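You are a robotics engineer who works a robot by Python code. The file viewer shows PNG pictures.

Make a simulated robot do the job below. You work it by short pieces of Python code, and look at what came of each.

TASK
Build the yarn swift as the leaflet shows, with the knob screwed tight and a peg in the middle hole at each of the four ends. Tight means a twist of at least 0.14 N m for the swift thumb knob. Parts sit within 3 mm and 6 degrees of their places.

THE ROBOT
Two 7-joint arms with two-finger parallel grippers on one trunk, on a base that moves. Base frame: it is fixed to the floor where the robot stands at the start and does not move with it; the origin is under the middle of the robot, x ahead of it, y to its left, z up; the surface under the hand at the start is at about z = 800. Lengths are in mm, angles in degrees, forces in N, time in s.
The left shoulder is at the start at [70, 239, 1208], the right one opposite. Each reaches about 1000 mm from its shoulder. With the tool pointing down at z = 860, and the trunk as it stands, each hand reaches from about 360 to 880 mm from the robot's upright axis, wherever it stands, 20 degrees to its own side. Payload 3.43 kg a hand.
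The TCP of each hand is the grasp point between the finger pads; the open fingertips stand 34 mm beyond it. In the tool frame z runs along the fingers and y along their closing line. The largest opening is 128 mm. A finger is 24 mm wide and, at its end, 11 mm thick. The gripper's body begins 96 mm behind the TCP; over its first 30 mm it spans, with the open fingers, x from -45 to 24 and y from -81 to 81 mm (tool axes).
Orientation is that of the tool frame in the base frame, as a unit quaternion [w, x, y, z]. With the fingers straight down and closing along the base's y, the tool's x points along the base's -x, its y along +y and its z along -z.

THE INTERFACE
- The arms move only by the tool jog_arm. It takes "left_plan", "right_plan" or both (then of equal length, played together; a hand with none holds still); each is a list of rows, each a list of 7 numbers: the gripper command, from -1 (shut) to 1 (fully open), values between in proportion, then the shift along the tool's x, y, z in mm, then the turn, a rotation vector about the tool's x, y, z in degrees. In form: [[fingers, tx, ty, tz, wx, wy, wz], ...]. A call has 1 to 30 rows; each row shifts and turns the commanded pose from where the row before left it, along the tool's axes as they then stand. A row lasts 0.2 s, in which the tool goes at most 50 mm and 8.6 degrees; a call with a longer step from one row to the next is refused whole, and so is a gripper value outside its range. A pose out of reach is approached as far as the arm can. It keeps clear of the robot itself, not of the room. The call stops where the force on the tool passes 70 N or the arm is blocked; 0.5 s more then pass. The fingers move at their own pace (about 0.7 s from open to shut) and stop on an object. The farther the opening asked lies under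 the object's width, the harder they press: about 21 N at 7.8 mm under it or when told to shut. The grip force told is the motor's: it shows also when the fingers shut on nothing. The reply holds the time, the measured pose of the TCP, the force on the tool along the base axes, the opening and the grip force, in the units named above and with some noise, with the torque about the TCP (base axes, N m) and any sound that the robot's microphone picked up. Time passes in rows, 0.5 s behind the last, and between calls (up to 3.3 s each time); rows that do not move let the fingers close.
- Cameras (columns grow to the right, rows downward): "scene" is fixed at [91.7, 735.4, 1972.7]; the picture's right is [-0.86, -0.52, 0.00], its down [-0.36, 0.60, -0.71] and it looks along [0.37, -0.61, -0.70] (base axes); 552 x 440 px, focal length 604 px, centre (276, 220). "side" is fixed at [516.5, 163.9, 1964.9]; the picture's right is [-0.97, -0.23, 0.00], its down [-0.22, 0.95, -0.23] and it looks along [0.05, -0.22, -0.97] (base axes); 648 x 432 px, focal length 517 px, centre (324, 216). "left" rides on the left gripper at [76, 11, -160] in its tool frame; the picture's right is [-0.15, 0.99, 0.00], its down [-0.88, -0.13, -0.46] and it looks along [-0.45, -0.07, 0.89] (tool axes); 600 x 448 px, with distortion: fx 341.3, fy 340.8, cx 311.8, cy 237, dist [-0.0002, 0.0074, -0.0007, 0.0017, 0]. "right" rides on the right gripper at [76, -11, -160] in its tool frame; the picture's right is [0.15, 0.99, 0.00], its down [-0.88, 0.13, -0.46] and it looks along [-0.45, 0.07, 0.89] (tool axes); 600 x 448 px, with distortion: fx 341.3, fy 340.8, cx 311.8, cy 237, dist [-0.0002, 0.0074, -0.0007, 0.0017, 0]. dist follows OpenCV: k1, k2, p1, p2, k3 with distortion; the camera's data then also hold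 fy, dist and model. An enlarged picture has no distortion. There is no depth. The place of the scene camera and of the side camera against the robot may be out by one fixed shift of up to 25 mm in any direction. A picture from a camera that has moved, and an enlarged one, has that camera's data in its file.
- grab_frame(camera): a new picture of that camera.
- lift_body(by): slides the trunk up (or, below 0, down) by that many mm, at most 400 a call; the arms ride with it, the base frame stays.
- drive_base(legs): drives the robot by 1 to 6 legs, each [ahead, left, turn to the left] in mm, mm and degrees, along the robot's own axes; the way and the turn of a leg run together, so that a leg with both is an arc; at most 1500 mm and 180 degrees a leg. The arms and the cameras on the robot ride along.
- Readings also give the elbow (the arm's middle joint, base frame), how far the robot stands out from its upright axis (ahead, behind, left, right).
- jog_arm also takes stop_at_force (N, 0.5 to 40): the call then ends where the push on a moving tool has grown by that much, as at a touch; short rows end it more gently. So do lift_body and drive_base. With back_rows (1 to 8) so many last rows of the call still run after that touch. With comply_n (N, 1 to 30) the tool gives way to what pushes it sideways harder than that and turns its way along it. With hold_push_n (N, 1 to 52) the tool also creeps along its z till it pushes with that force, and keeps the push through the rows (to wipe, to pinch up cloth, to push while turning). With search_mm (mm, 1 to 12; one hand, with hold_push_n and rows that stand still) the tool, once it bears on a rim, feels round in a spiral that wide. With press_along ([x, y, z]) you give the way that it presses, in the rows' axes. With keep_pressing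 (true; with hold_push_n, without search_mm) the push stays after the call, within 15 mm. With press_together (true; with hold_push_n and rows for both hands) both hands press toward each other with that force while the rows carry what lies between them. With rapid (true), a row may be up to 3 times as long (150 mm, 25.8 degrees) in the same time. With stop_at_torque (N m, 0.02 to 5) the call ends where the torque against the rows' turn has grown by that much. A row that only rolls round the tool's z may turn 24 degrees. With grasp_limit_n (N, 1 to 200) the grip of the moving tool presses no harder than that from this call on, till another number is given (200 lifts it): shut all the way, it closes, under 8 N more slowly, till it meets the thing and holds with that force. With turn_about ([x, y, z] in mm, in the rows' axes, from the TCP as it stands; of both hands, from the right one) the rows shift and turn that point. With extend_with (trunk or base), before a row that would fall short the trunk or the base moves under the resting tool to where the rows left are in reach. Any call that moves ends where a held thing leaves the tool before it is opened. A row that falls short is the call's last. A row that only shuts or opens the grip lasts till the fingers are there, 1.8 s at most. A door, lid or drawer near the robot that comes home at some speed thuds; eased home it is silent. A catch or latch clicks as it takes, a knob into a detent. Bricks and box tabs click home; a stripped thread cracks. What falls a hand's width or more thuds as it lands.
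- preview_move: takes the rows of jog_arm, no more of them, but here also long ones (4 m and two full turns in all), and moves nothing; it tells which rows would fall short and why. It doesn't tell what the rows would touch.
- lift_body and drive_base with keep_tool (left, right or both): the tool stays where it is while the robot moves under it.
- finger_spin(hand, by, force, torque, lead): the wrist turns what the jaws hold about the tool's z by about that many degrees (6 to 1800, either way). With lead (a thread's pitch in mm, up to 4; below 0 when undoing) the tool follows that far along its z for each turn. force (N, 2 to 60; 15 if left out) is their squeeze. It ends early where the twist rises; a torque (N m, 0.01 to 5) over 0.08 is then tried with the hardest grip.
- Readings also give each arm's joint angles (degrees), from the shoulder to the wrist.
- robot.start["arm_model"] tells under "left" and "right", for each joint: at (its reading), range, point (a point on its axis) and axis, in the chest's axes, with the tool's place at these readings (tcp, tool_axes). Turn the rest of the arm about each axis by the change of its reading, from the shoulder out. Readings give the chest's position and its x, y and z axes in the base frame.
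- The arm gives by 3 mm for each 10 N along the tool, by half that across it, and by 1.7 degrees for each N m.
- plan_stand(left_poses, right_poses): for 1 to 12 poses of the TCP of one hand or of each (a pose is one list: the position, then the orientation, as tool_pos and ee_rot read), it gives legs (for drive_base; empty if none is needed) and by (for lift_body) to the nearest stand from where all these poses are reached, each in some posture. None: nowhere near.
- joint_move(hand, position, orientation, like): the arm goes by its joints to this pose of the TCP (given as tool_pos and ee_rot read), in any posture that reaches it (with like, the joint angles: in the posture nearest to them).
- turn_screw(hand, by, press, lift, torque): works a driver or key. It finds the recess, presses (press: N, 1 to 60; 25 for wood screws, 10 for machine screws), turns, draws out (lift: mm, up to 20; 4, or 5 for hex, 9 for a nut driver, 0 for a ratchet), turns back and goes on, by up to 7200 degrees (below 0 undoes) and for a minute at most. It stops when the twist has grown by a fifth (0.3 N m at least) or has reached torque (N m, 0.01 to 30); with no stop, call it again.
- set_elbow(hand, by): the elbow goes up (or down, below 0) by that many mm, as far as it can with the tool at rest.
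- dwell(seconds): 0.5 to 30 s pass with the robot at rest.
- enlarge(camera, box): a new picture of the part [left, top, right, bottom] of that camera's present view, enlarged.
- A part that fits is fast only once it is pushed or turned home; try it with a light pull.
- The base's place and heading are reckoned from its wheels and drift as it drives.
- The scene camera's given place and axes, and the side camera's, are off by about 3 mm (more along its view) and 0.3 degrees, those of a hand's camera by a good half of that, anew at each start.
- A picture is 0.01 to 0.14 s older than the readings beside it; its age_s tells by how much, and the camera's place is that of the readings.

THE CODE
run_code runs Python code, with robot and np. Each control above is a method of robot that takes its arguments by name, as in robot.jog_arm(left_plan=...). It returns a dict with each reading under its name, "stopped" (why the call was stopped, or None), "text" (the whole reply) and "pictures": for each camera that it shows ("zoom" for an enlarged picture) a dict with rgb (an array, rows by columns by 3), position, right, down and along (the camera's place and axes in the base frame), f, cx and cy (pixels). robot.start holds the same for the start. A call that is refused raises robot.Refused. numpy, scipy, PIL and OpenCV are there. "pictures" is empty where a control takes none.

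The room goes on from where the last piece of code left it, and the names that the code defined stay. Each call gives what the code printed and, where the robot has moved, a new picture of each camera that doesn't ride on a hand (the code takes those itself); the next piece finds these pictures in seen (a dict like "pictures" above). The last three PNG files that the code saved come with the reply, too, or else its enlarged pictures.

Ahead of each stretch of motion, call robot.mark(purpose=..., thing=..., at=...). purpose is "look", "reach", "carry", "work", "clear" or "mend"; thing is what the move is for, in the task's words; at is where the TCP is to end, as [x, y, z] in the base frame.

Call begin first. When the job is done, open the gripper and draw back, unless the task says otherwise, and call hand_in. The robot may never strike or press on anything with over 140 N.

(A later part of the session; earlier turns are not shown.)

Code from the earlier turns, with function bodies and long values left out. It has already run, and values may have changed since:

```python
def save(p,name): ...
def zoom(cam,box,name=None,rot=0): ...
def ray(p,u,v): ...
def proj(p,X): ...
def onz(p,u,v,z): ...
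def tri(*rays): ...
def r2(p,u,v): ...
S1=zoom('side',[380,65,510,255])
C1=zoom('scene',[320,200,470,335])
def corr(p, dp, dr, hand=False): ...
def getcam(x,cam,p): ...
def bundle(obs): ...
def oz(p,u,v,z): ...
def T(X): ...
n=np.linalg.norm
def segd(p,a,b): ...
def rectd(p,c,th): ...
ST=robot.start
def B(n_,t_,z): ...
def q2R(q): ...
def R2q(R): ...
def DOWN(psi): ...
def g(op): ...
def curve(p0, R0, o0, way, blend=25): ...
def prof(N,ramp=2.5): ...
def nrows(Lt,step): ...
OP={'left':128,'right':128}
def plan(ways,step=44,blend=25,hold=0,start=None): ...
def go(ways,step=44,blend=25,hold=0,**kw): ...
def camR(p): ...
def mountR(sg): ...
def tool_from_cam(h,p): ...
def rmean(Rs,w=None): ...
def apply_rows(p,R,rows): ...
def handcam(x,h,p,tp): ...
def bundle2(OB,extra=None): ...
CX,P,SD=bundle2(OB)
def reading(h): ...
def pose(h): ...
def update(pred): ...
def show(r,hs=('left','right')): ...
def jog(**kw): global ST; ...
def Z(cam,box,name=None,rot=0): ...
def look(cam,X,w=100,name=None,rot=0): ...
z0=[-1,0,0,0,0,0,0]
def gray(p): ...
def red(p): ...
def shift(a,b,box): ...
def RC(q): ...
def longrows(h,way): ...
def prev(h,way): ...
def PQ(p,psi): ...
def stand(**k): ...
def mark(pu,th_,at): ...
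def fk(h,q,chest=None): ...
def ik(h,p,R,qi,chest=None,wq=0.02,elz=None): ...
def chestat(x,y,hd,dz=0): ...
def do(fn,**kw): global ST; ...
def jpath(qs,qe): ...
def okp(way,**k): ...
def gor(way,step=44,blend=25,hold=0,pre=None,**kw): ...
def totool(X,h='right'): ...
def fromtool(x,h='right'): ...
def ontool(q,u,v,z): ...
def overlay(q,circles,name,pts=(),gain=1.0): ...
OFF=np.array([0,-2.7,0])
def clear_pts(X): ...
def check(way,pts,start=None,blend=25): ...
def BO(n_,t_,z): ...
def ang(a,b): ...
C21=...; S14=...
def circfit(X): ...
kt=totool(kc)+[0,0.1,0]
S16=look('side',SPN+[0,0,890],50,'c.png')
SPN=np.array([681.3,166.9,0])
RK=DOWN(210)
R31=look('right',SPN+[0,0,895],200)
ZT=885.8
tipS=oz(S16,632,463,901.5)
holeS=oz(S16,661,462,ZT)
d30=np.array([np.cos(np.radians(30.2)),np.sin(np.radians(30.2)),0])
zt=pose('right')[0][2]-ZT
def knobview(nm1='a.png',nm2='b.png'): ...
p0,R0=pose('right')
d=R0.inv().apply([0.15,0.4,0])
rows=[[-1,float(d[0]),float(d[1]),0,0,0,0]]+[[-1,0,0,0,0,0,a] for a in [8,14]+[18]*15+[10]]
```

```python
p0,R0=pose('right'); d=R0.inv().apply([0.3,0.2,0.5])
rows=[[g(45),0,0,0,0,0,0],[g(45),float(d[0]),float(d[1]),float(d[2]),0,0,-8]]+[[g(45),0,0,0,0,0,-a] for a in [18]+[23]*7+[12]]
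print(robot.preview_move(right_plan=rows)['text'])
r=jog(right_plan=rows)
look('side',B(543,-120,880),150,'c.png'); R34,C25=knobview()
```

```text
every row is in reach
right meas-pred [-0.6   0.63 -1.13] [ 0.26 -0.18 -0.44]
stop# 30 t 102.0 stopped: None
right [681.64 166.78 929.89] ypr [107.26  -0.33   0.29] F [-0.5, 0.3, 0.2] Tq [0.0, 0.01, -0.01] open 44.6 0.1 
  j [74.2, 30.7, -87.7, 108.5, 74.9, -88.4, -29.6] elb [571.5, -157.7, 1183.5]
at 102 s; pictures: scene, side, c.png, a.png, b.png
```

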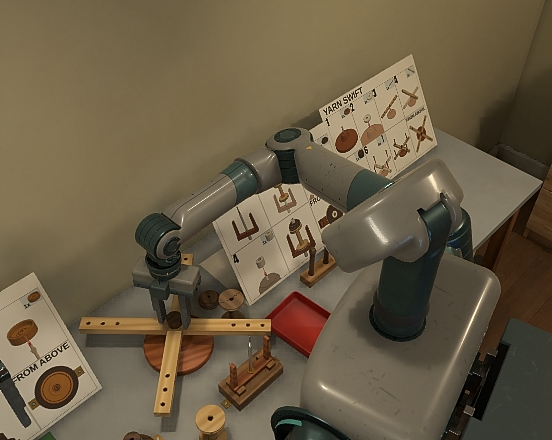

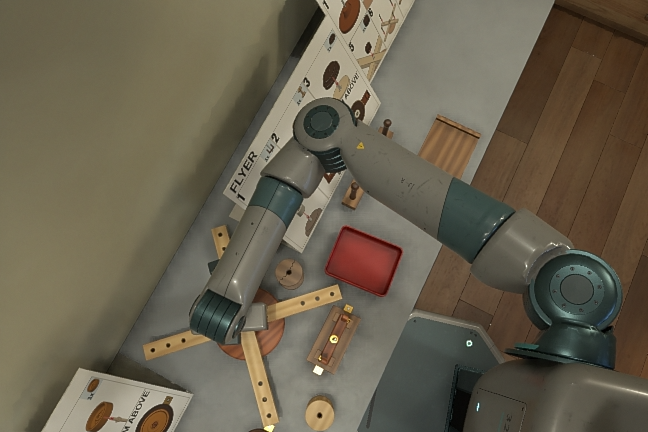

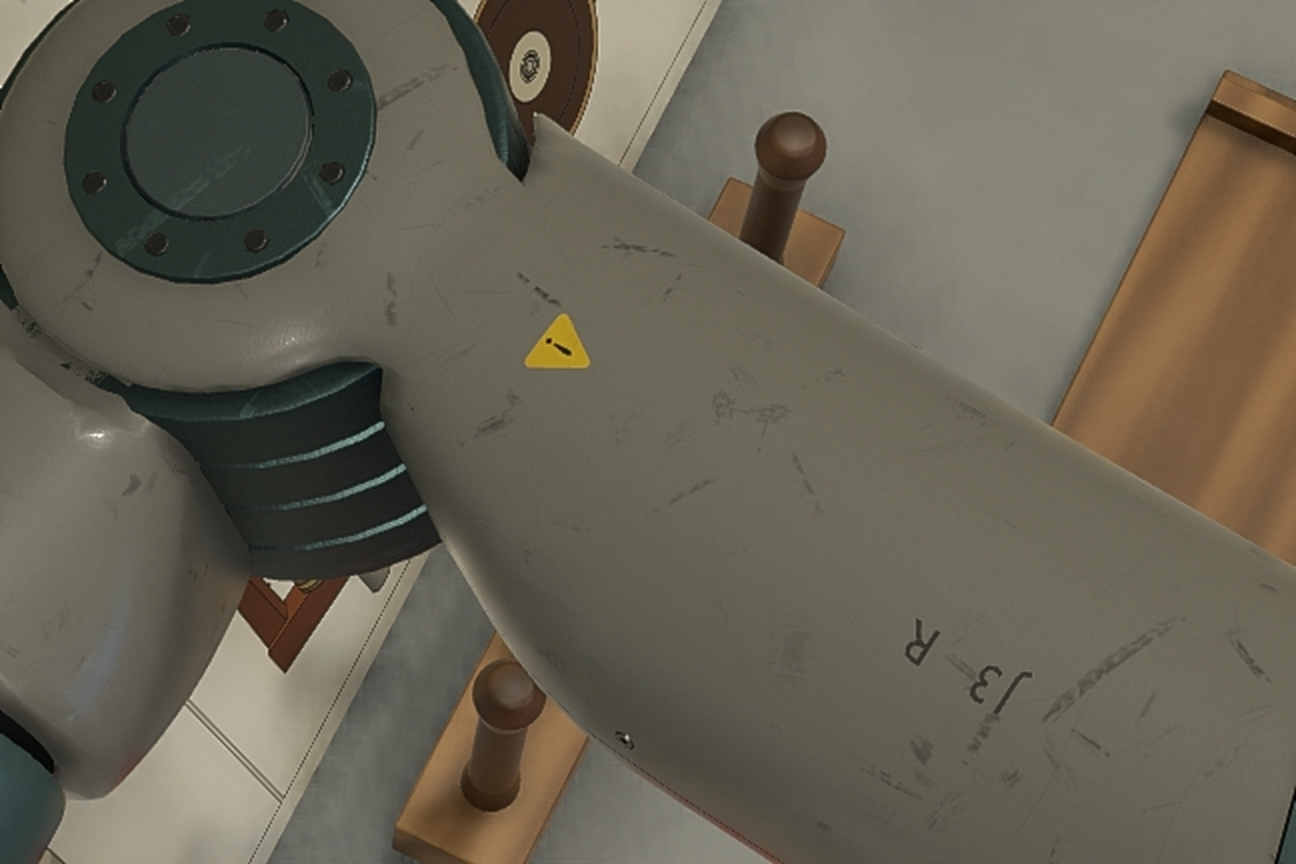

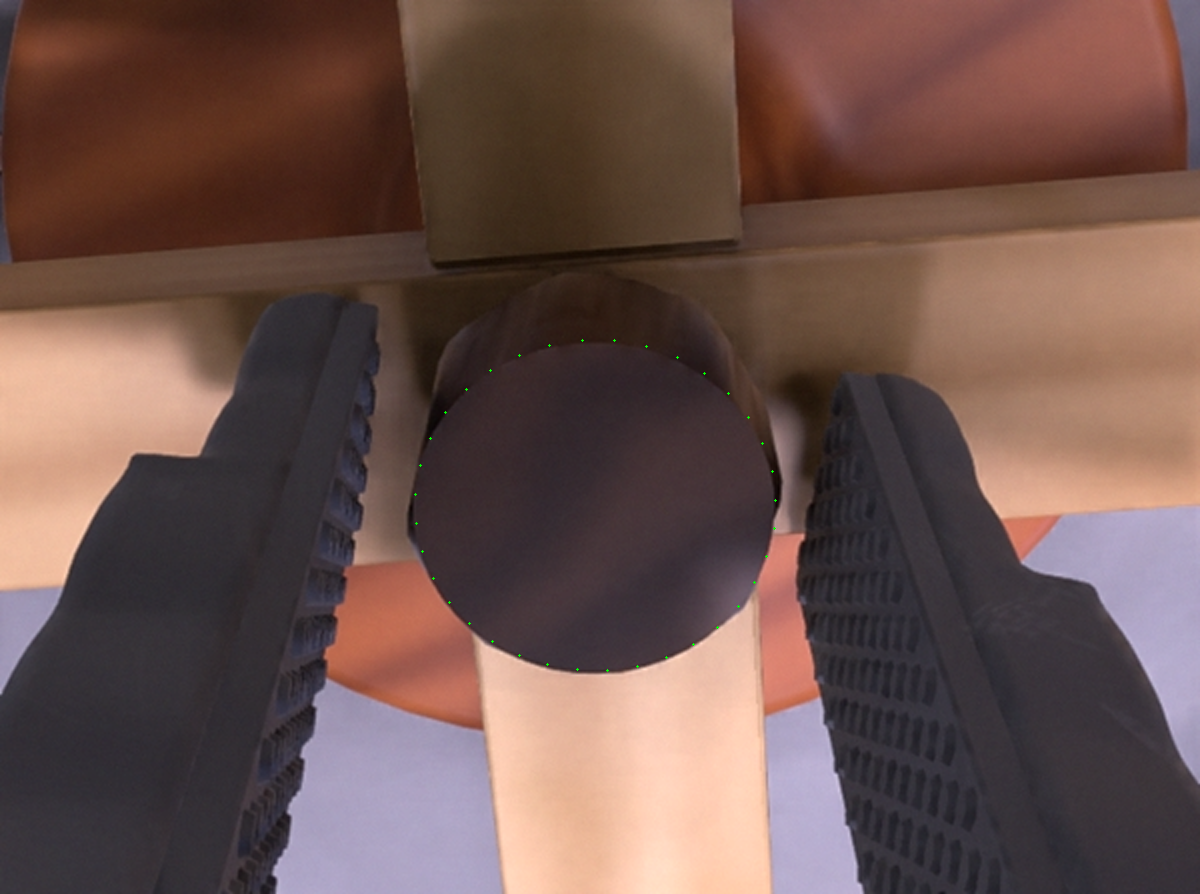

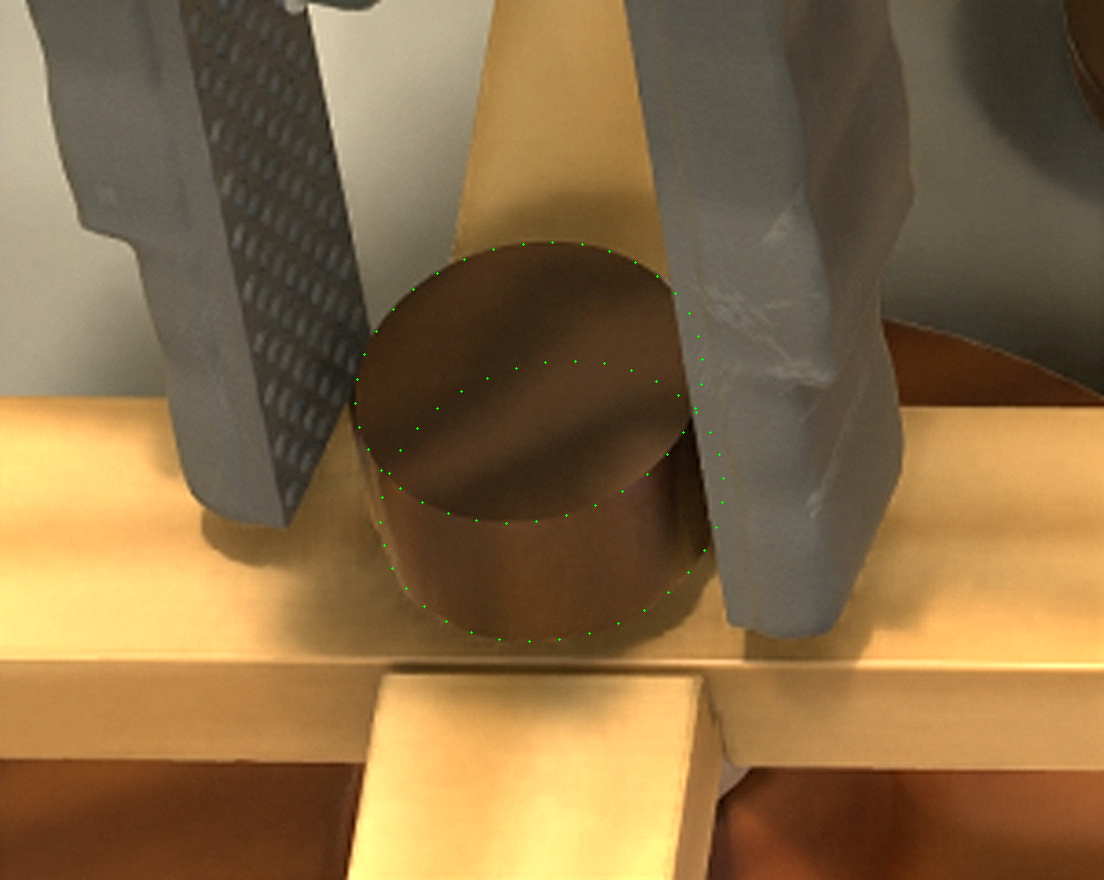

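```python
r=do(robot.finger_spin,hand='right',by=720,force=15,torque=0.2,lead=1.25); OP['right']=r['right_opening']
print(r['text'][-500:])
R35,C26=knobview()
```

```text
stop# 31 t 129.5 stopped: None
left [ 623.28  623.91 1216.61] ypr [-16.32   0.43   0.02] F [-0.6, 0.1, -0.7] Tq [-0.01, 0.0, 0.01] open 122.9 0.0 
  j [104.3, 62.4, -80.0, 117.1, 106.9, -107.0, 41.7] elb [423.8, 877.5, 1348.1]
right [680.79 166.02 927.03] ypr [-73.41   0.11  -0.29] F [-0.6, -0.2, 0.0] Tq [0.01, -0.03, 0.02] open 54.2 0.1 
  j [49.3, 22.4, -53.1, 108.0, 56.5, -115.6, 138.5] elb [520.4, -103.9, 1037.7]
left_mean force : [-0.11, -0.2, -0.05]
right_mean force : [0.61, 0.33, -0.11]
fingers rolled : 720.0
strokes : 5
robot [131.7, 274.0, -0.2] chest [137.1, 275.1, 1288.0]
an force: [0.61, 0.33, -0.11]
right_ft_torque: [0.01, -0.03, 0.02]
right_opening: 54.2
right_grasp_force: 0.1
right_joint angles: [49.3, 22.4, -53.1, 108.0, 56.5, -115.6, 138.5]
right_elbow: [520.4, -103.9, 1037.7]
trunk travel left (down, up): [-767.0, 173.0]
robot x, y, heading: [131.7, 274.0, -0.2]
stands out: [618.0, 299.0, 682.0, 457.0]
chest position: [137.1, 275.1, 1288.0]
chest axes: [[1.0, -0.0032, -0.0038], [0.0032, 1.0, -0.0011], [0.0038, 0.0011, 1.0]]
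fingers rolled: 720.0
strokes: 5
at 129 s; pictures: scene, side, a.png, b.png
```

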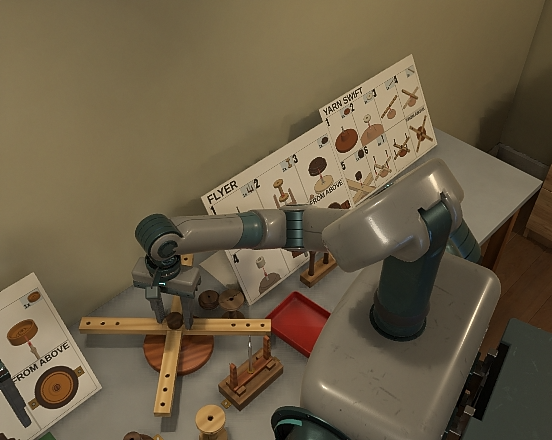

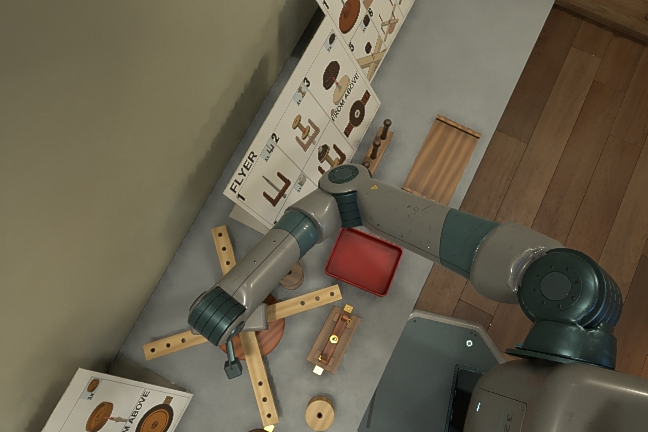

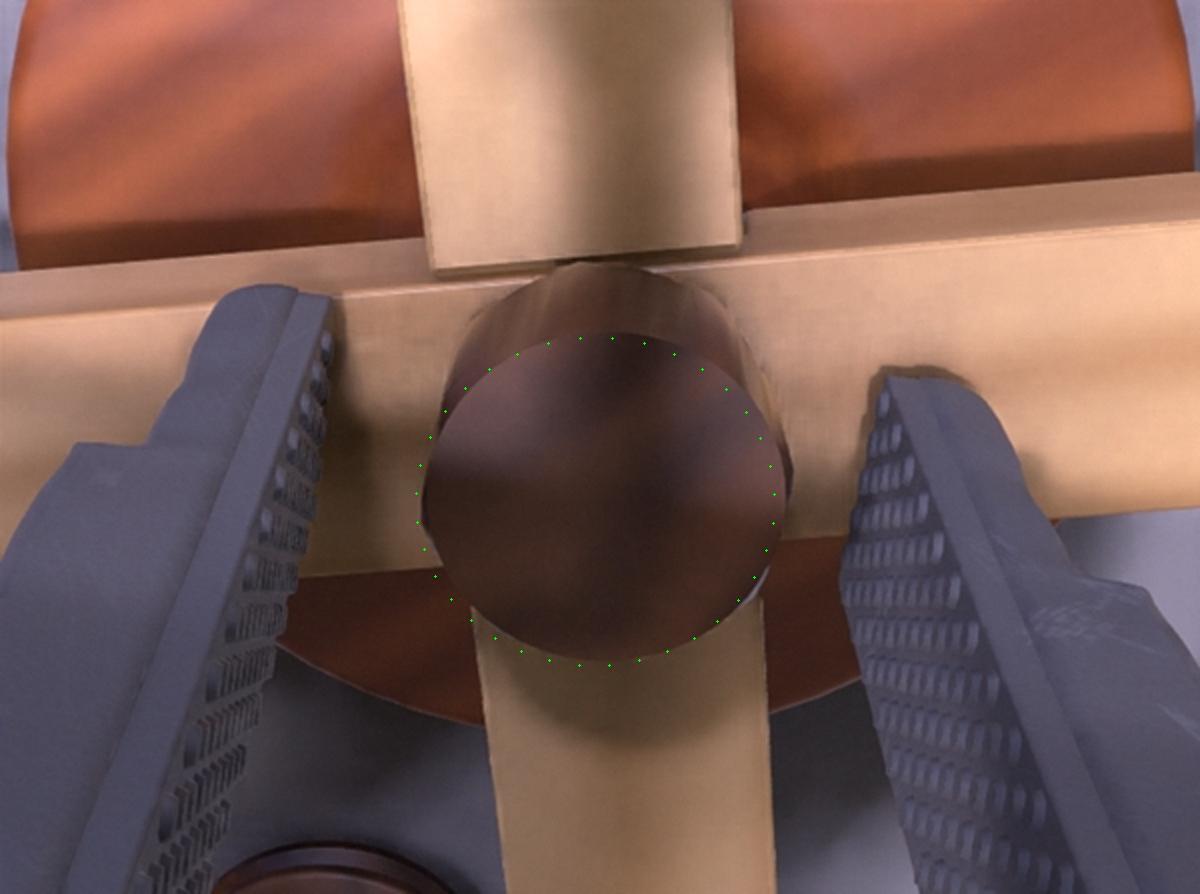

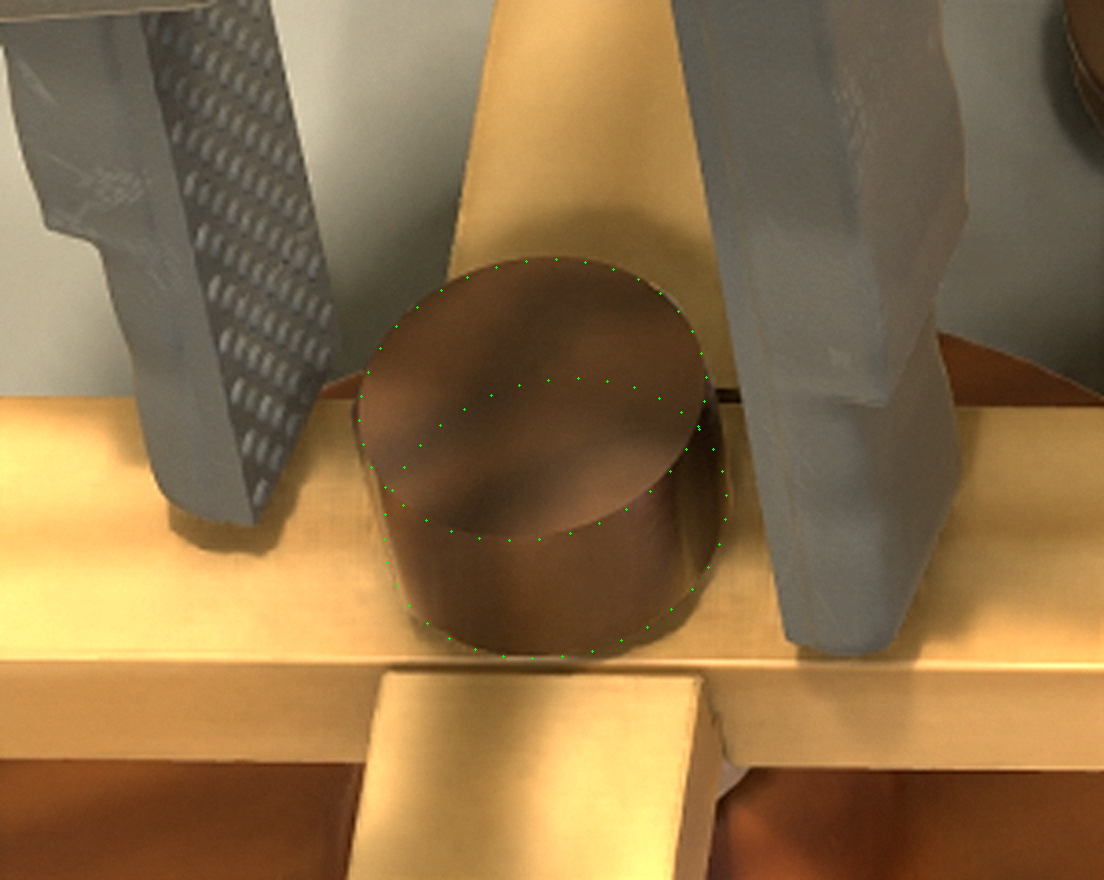

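```python
print(tri(r2(S16,661,462),r2(C21,539,443)),tri(r2(S16,632,463),r2(C21,521,358)))
def zon(q,u,v,xy):
    o,d=r2(q,u,v); s=(np.array(xy)-o[:2])@d[:2]/(d[:2]@d[:2]); return (o+s*d)
print('top',zon(C26,533,396.5,tipS[:2]),'before',zon(C25,529,381,tipS[:2]))
def lowest(q,z,r=17):
    a=np.linspace(0,2*np.pi,360); return (proj(q,np.r_[tipS[:2],z]+r*np.stack([np.cos(a),np.sin(a),0*a],1))*2)[:,1].max()
print([(z,round(lowest(C26,z),1)) for z in(889,890,891)],[(z,round(lowest(C21,z,4),1)) for z in(887,888,889)])
```

```text
(array([681.41, 169.27, 886.72]), [0.03, 0.03]) (array([681.27, 169.76, 901.63]), [0.06, 0.06])
top [681.29 169.73 909.78] before [681.35 169.8  912.37]
[(889, np.float64(662.8)), (890, np.float64(656.9)), (891, np.float64(651.0))] [(887, np.float64(478.3)), (888, np.float64(472.4)), (889, np.float64(466.5))]
at 129 s; pictures: none, as the robot has not moved
```

```python
rows=[[g(46),0,0,0,0,0,-a] for a in [10,20]+[23.5]*9+[15,7]]
print(robot.preview_move(right_plan=rows)['text'])
jog(right_plan=rows)
R36,C27=knobview()
```

```text
every row is in reach
right meas-pred [-0.44  0.12  1.33] [-0.02 -0.07 -0.24]
stop# 32 t 132.5 stopped: None
right [680.57 166.08 927.69] ypr [-169.79    0.15   -0.3 ] F [0.6, 0.8, -0.4] Tq [-0.02, 0.0, 0.0] open 46.2 0.0 
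  j [77.9, 30.4, -92.8, 107.9, 77.2, -84.9, -112.1] elb [577.7, -154.0, 1204.1]
at 132 s; pictures: scene, side, a.png, b.png
```

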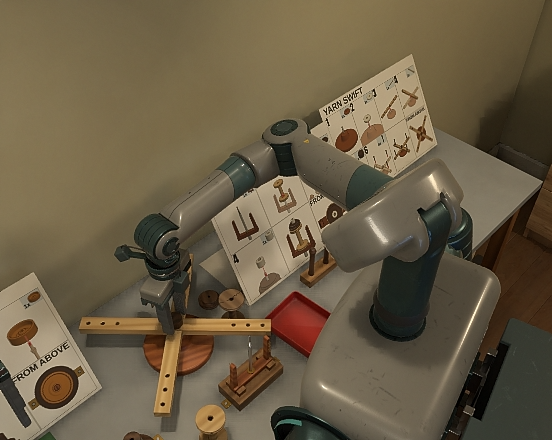

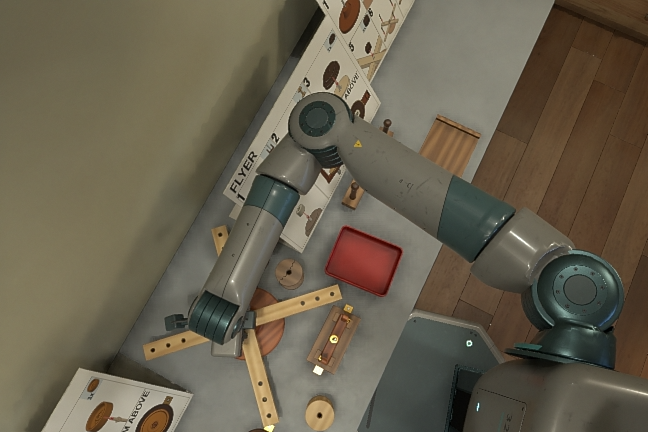

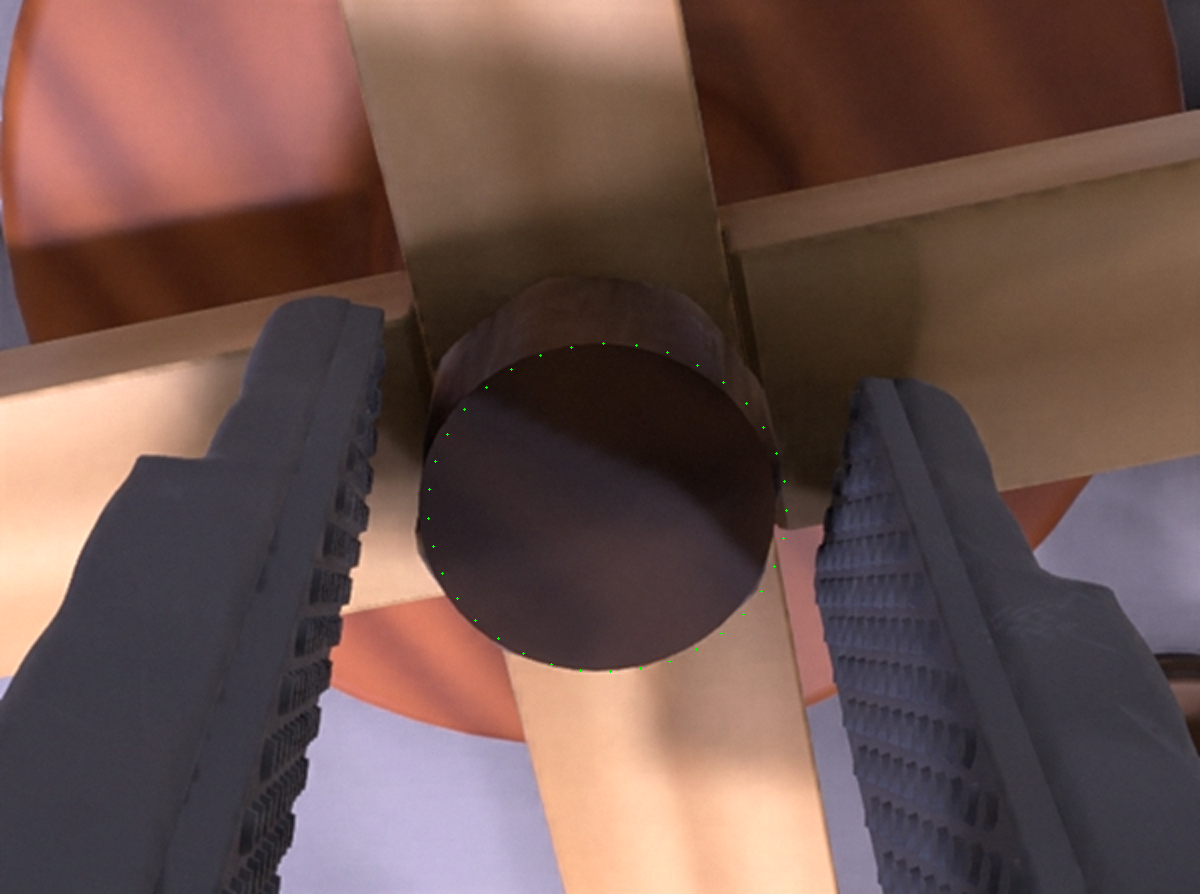

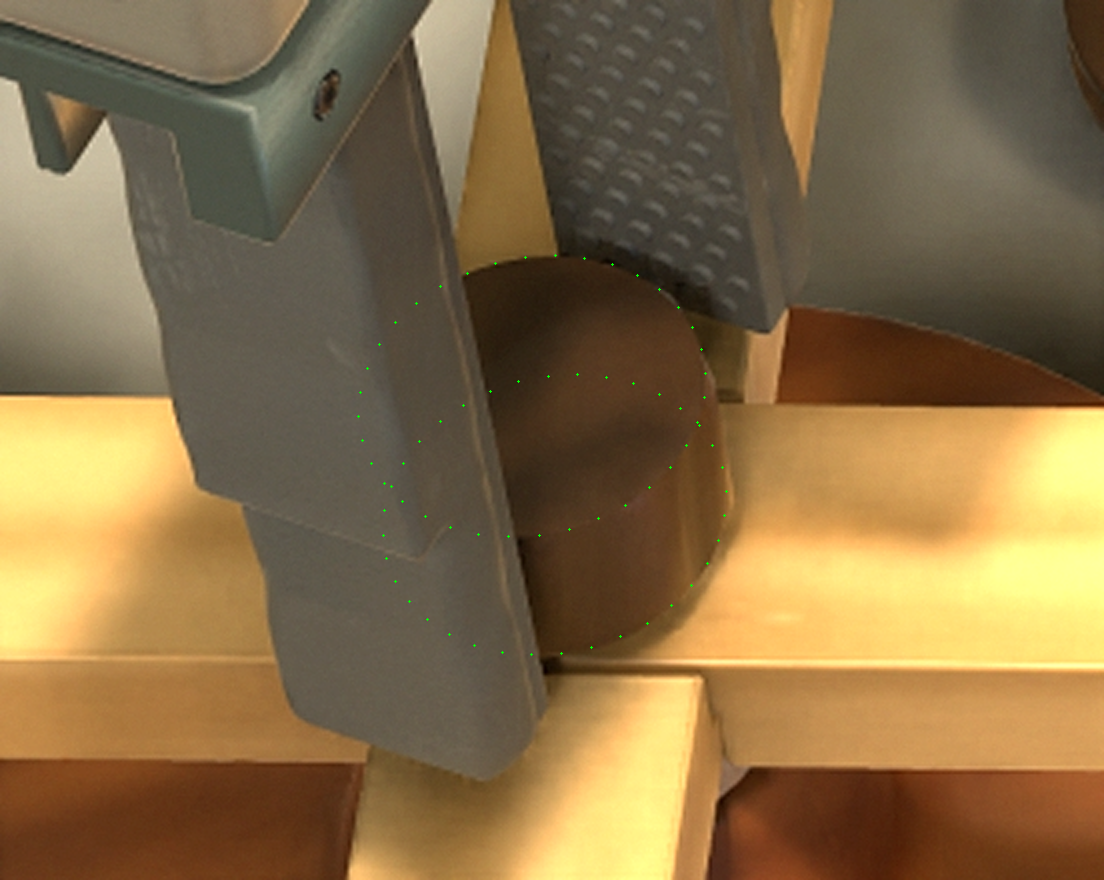

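```python
jog(right_plan=[[g(40),0.25,-0.8,-0.4,0,0,0]])
r=do(robot.finger_spin,hand='right',by=800,force=15,torque=0.2,lead=1.25); OP['right']=r['right_opening']
R37,C28=knobview()
```

```text
right meas-pred [ 0.74 -0.85 -0.44] [ 0.29  0.38 -0.16]
stop# 33 t 132.9 stopped: None
right [681.05 166.49 927.87] ypr [-169.63   -0.18    0.05] F [0.5, -0.2, 0.1] Tq [-0.01, -0.01, -0.03] open 40.2 0.0 
  j [77.8, 30.5, -92.8, 108.2, 76.8, -84.7, -111.9] elb [577.6, -154.9, 1204.0]
stop# 34 t 156.0 stopped: the twist at the wrist rose to the torque asked for
left [ 622.9   623.91 1216.87] ypr [-16.31   0.42   0.01] F [0.5, -0.7, 0.3] Tq [0.02, 0.03, -0.04] open 122.9 0.0 
  j [104.4, 62.4, -80.0, 117.1, 107.0, -107.0, 41.8] elb [423.8, 877.5, 1348.1]
right [681.54 167.88 928.3 ] ypr [30.31 -0.07 -0.38] F [0.0, -0.1, 0.6] Tq [-0.02, -0.01, -0.01] open 53.6 0.0 
  j [61.4, 28.0, -70.5, 108.1, 66.9, -102.3, 42.7] elb [552.1, -138.0, 1107.4]
left_mean force : [-0.05, -0.29, -0.33]
right_mean force : [0.27, -0.07, -0.73]
fingers rolled : 395.0
strokes : 5
robot [131.7, 274.1, -0.2] chest [137.0, 275.0, 1287.6]
at 156 s; pictures: scene, side, a.png, b.png
```

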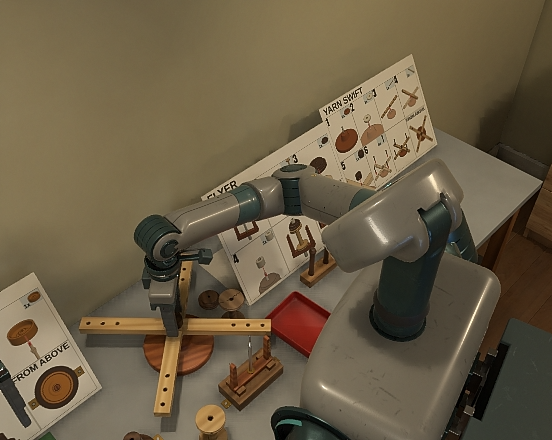

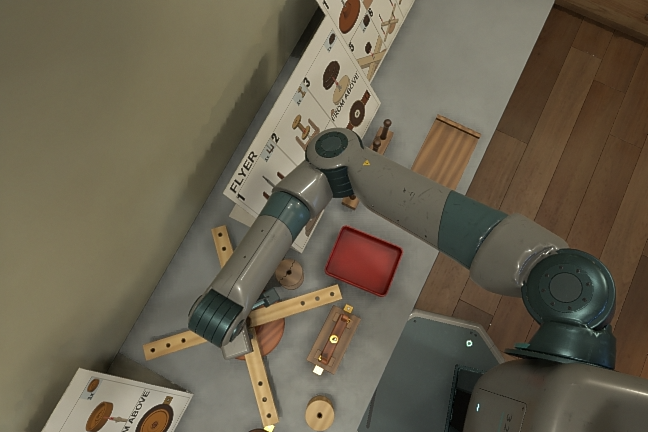

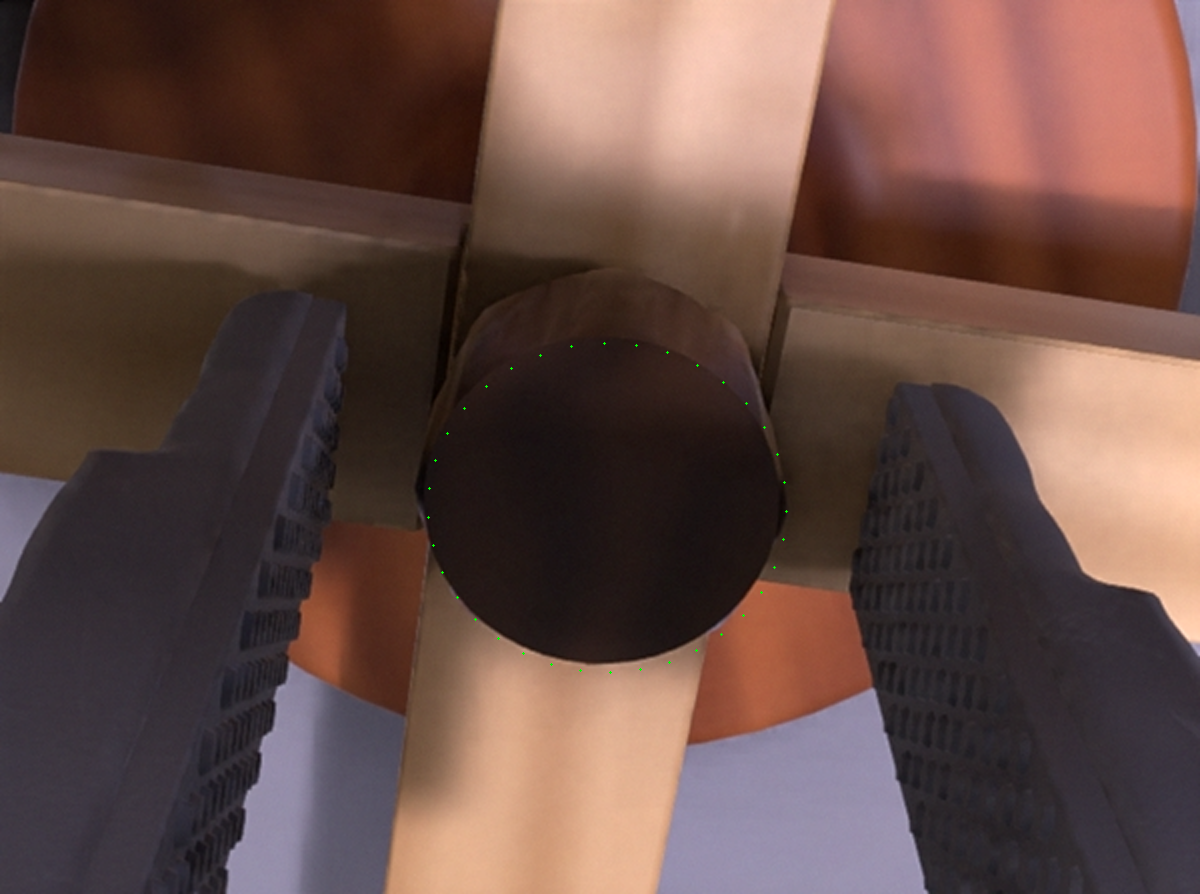

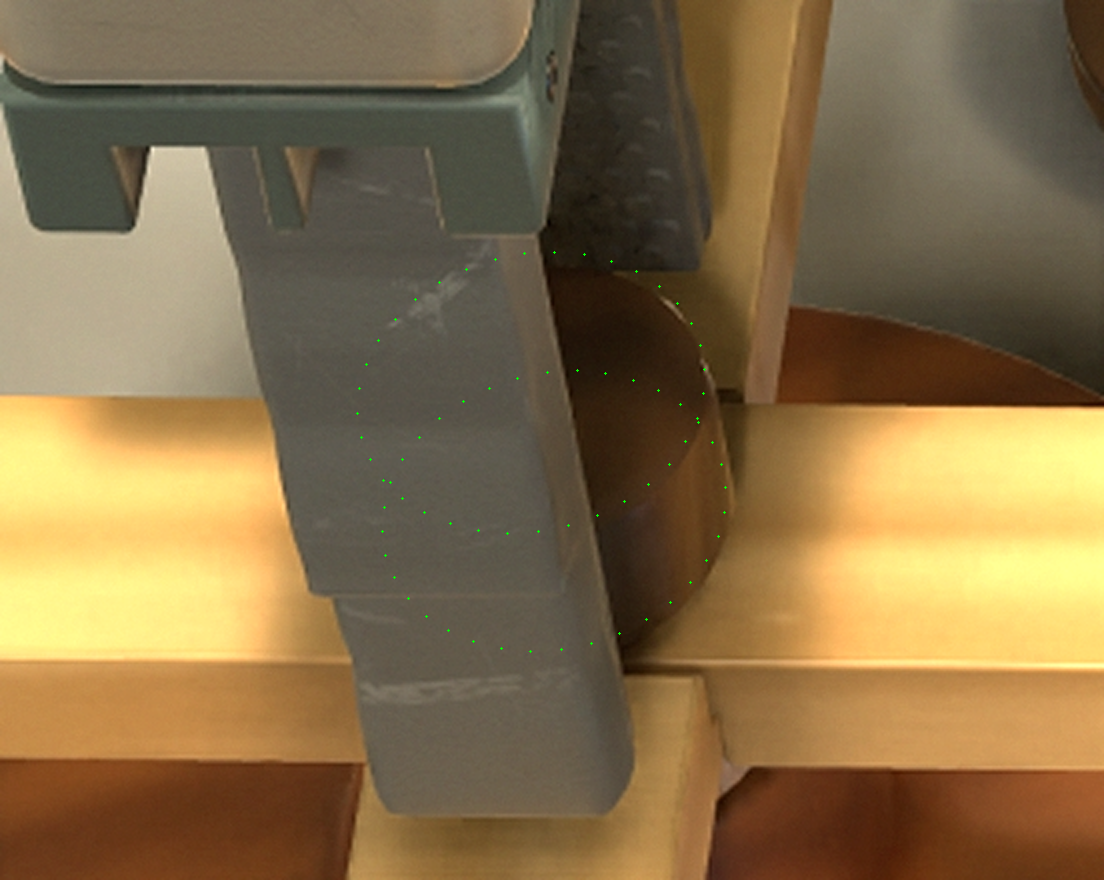

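```python
S1c=getcam(CX,'side',S1); C1c=getcam(CX,'scene',C1)
PG={}
for k,a,b in((1,(386,264),(298,110)),(2,(337,359),(207,181)),(3,(288,454),(113,254)),(4,(238,552),(15,329))):
    X,e=tri(r2(S1c,*a),r2(C1c,*b)); PG[k]=X+[-1.3,-2.2,0]; print(k,X,T(X),e)
ZT=886.6
HH={k:oz(S14,u,v,ZT)+[0,-2.9,0] for k,(u,v) in enumerate([(350,527),(729,740),(936,344),(570,148)])}
for k in HH: print(k,HH[k],T(HH[k]-OFF),n((HH[k]-SPN)[:2]))
PEG=np.array([[x,y,z] for x in(-8,8) for y in(-8,8) for z in(10,50,100,118)])
HAND=np.array([[x,y,z] for x in(-12,12) for y in(-38,0,38) for z in(34,0,-40)]+[[x,y,z] for x in(-47,24) for y in(-69,0,69) for z in(-96,-140)]+[[95,-11,-140],[-65,0,-150]])
p0,R0=pose('right'); RP=DOWN(72)
def xy(X,z): return np.r_[X[:2],z]
w1=[(p0+[0,0,60],DOWN(34),50),(BO(560,130,1000),DOWN(55),42),(xy(PG[4],995),RP,38),(xy(PG[4],970),RP,38)]
def tohole(k,pg): return [(xy(pg,975),RP,0),(BO(560,110,1050),RP,0),(xy(HH[k],1055),RP,0),(xy(HH[k],1030),RP,0)]
print(check(w1,HAND))
for k,j in((0,4),(1,3),(3,2),(2,1)):
    w=tohole(k,PG[j])+[(xy(HH[k],980),RP,0)]
    print(k,check(w[1:],np.r_[PEG,HAND],(xy(PG[j],975),RP)))
print(prev('right',w1+[(xy(PG[4],920),RP,0)]+tohole(0,PG[4])+[(xy(HH[0],980),RP,0)]))
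```

```text
1 [ 479.32 -320.49  909.68] [ 542.45 -195.49  909.68] [0.36, 0.36]
2 [ 492.49 -266.95  909.57] [ 542.32 -140.35  909.57] [0.53, 0.53]
3 [ 505.63 -214.39  909.07] [542.4  -86.17 909.07] [0.39, 0.39]
4 [ 518.63 -160.91  909.87] [542.12 -31.14 909.87] [0.32, 0.32]
0 [819.27 246.78 886.6 ] [734.96 439.63 886.6 ] 159.42812578580595
1 [600.5  304.19 886.6 ] [508.81 442.6  886.6 ] 159.2980014489629
2 [543.44  85.88 886.6 ] [506.06 216.98 886.6 ] 159.90416735388735
3 [761.48  28.1  886.6 ] [731.6  213.47 886.6 ] 160.29337051330145
{(543, -91): 42, (543, -36): 20, 'flyerL': 66}
0 {(584.5, 195.3): 44, (543, -91): 41, (543, -36): 0, 'flyerL': 61, 'leaf3': 35, 'wall': 35}
1 {(584.5, 195.3): 44, (437, 322): 66, (437, 276): 65, (543, -146): 41, (543, -91): 0, (543, -36): 0, 'flyerL': 62}
3 {(584.5, 195.3): 48, (543, -201): 42, (543, -146): 0, (543, -91): 0, (543, -36): 0, 'flyerL': 20, 'wall': 38}
2 {(584.5, 195.3): 41, (437, 226): 23, (437, 276): 50, (543, -201): 0, (543, -146): 0, (543, -91): 0, (543, -36): 0, 'flyerL': 62}
every row is in reach
at 156 s; pictures: scene, side
```

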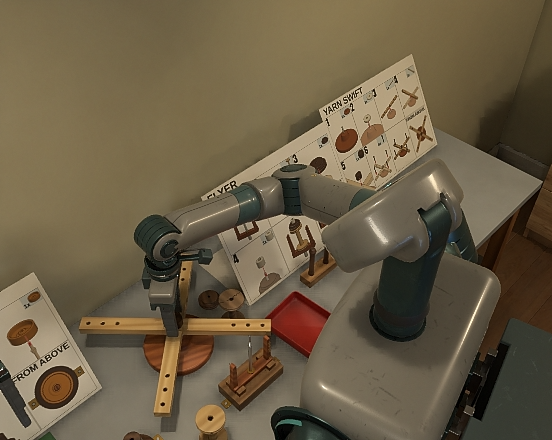

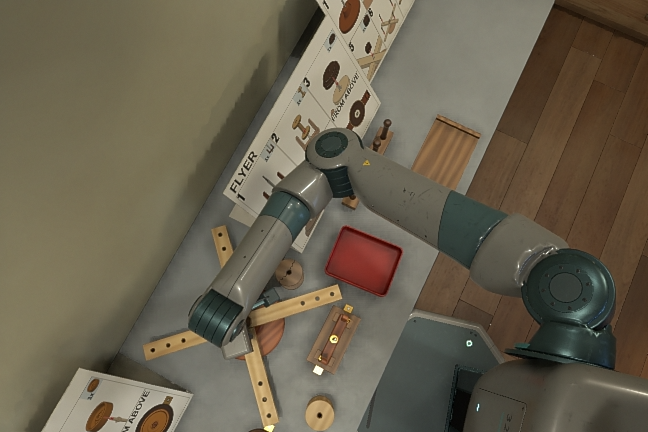

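```python
w1=[(p0+[0,0,60],DOWN(34),50),(BO(560,130,1005),DOWN(55),42),(xy(PG[4],1000),RP,38),(xy(PG[4],975),RP,38)]
mark('reach','first peg',xy(PG[4],920))
gor(w1,blend=35)
R38=look('right',xy(PG[4],870),130,'a.png'); C29=look('scene',xy(PG[4],870),75,'b.png'); C30=look('scene',SPN+[0,0,900],50,'c.png')
print(proj(R38,PG[4])*2,proj(R38,xy(PG[4],821.4))*2)
```

```text
rows 13
right meas-pred [-0.28 -1.35 -1.  ] [ 0.12 -0.29  0.04]
stop# 35 t 159.9 stopped: None
right [ 517.12 -164.12  974.25] ypr [71.97 -0.15  0.18] F [0.5, 0.3, 0.0] Tq [-0.06, 0.02, 0.0] open 39.0 0.1 
  j [59.0, 84.8, -71.7, 132.5, 79.4, -82.2, -24.2] elb [264.9, -390.4, 1260.1]
[[606.55 600.92]] [[603.55 301.07]]
at 160 s; pictures: scene, side, a.png, b.png, c.png
```

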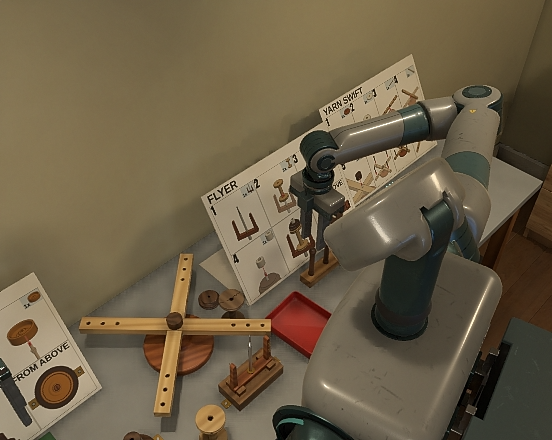

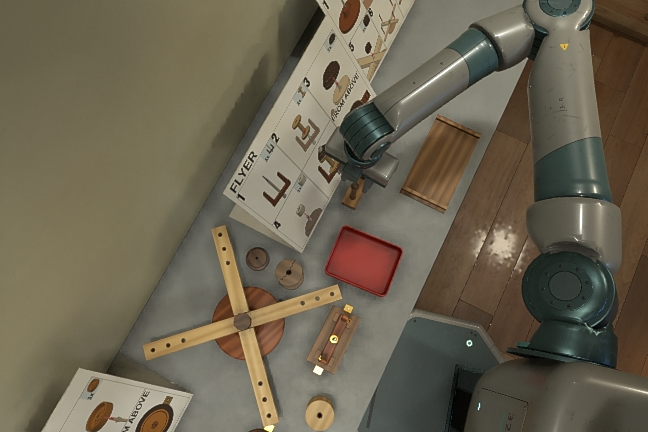

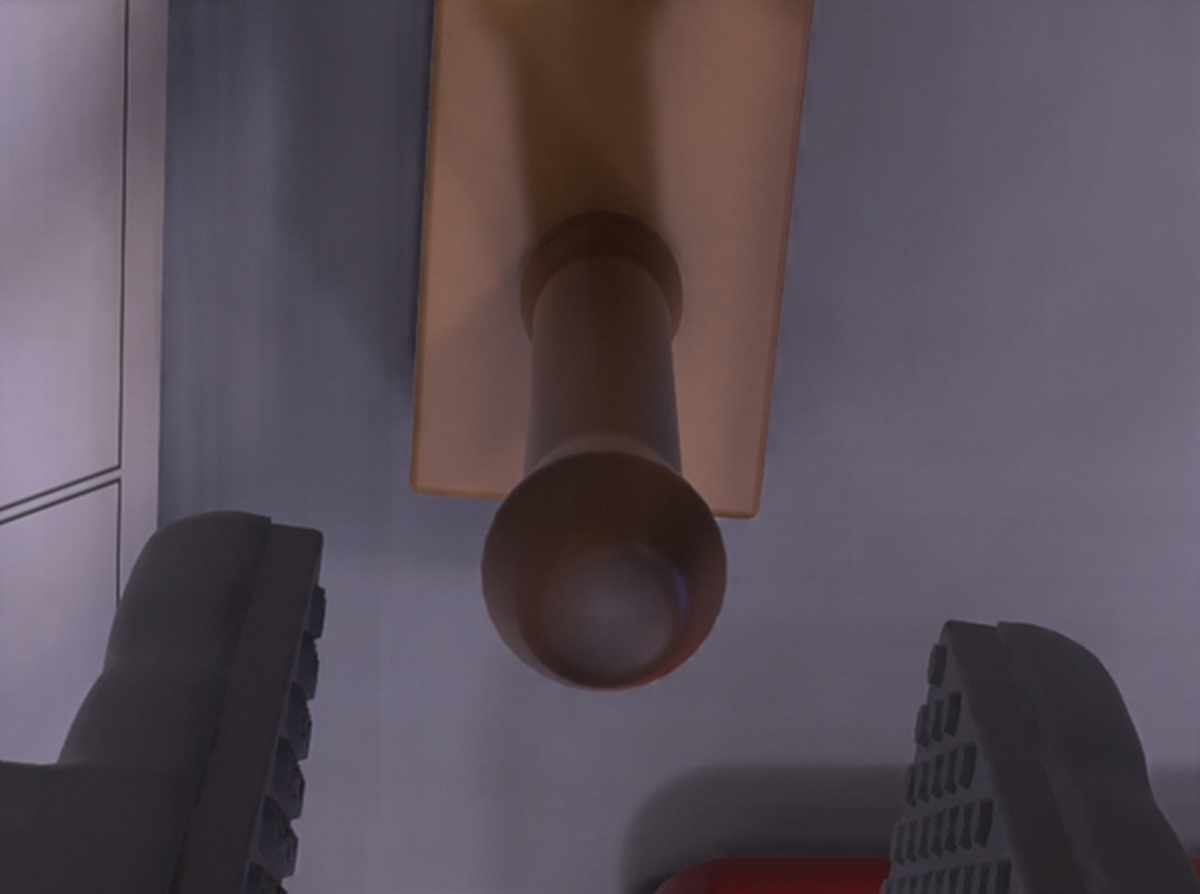

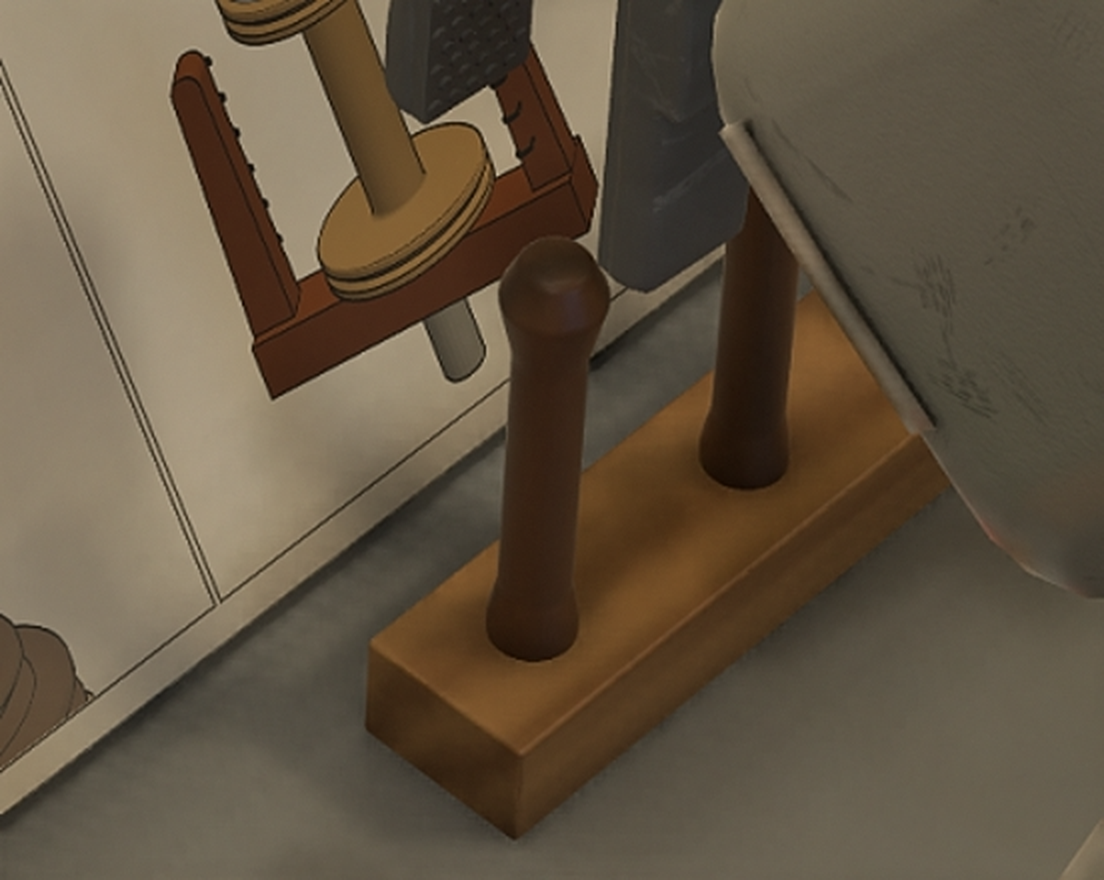

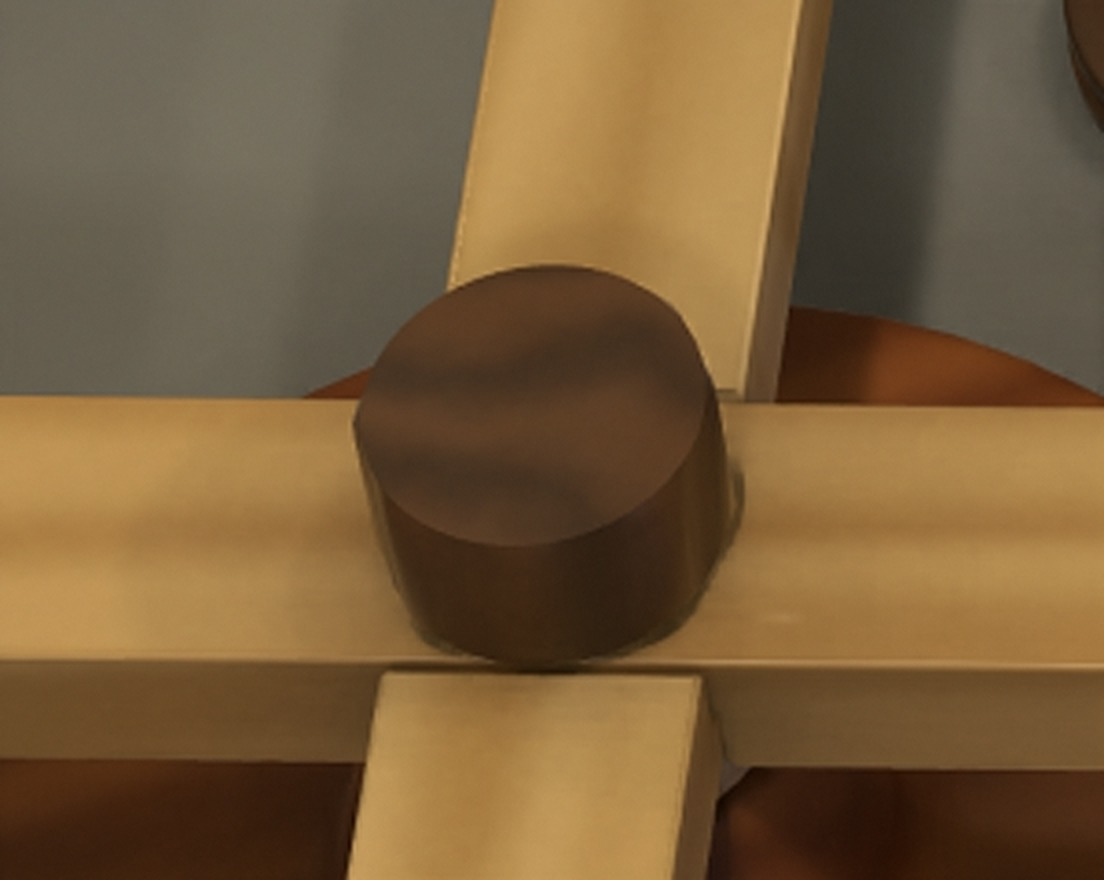

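```python
ft=oz(R38,601,290,821.4); fS=oz(C29,532,623,821.4); hS=zon(C29,554,291,fS[:2]); print(ft,fS,hS, zon(C29,555,265,fS[:2]))
print('head',oz(R38,604.5,570,hS[2]),'d',n(oz(R38,482,570,hS[2])-oz(R38,727,570,hS[2])),'foot d',n(oz(R38,520,292,822)-oz(R38,682,292,822)), zon(R38,604.5,570,ft[:2]))
```

```text
[ 517.4  -164.25  821.4 ] [ 519.46 -163.75  821.4 ] [ 519.54 -163.71  905.49] [ 519.66 -163.65  911.79]
head [ 517.32 -164.03  905.49] d 18.593153660026946 foot d 16.12028324752277 [ 517.29 -164.23  906.07]
at 160 s; pictures: none, as the robot has not moved
```

```python
def pick_peg(c,name,k):
    global zp,pt
    pl=plan({'right':[(xy(c,919.5),RP,30)]},step=24,hold=1); pl['right_plan'].append(z0); jog(**pl)
    zp=pose('right')[0][2]; a=Z('right',[260,130,370,250])
    if not 15<ST['right_opening']<21: raise RuntimeError('grip')
    mark('carry',name,xy(HH[k],985))
    p0,R0=pose('right'); gor([(p0+[0,0,32],R0,0)],step=13)
    b=Z('right',[260,130,370,250]); return a,b
def bright(q,name,gain=1.8): overlay(q,[],name,gain=gain)
R39,R40=pick_peg([517.35,-164.15],'first peg',0)
bright(R39,'a.png'); bright(R40,'b.png'); C31=look('scene',xy(PG[4],850),60); bright(C31,'c.png',1.5)
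```

```text
right meas-pred [ 0.65  0.77 -0.73] [0.07 0.1  0.07]
stop# 36 t 161.6 stopped: None
right [ 517.68 -163.76  919.13] ypr [71.96 -0.02 -0.06] F [0.4, -0.7, 0.9] Tq [0.01, 0.0, 0.0] open 16.5 21.1 
  j [53.6, 82.4, -75.0, 129.9, 72.4, -76.9, -23.2] elb [276.8, -384.5, 1242.4]
left_mean force : [-0.07, 0.08, 0.12]
right_mean force : [-0.04, -0.12, -0.25]
rows 4
right meas-pred [ 0.28 -0.14  0.34] [0.01 0.05 0.09]
stop# 37 t 163.0 stopped: None
right [ 517.82 -163.84  951.3 ] ypr [71.92 -0.01 -0.08] F [-0.2, -0.1, -0.3] Tq [0.0, -0.03, 0.01] open 16.5 21.3 
  j [56.0, 83.8, -72.4, 131.5, 76.3, -80.3, -23.7] elb [271.9, -389.6, 1253.2]
at 163 s; pictures: scene, side, a.png, b.png, c.png
```

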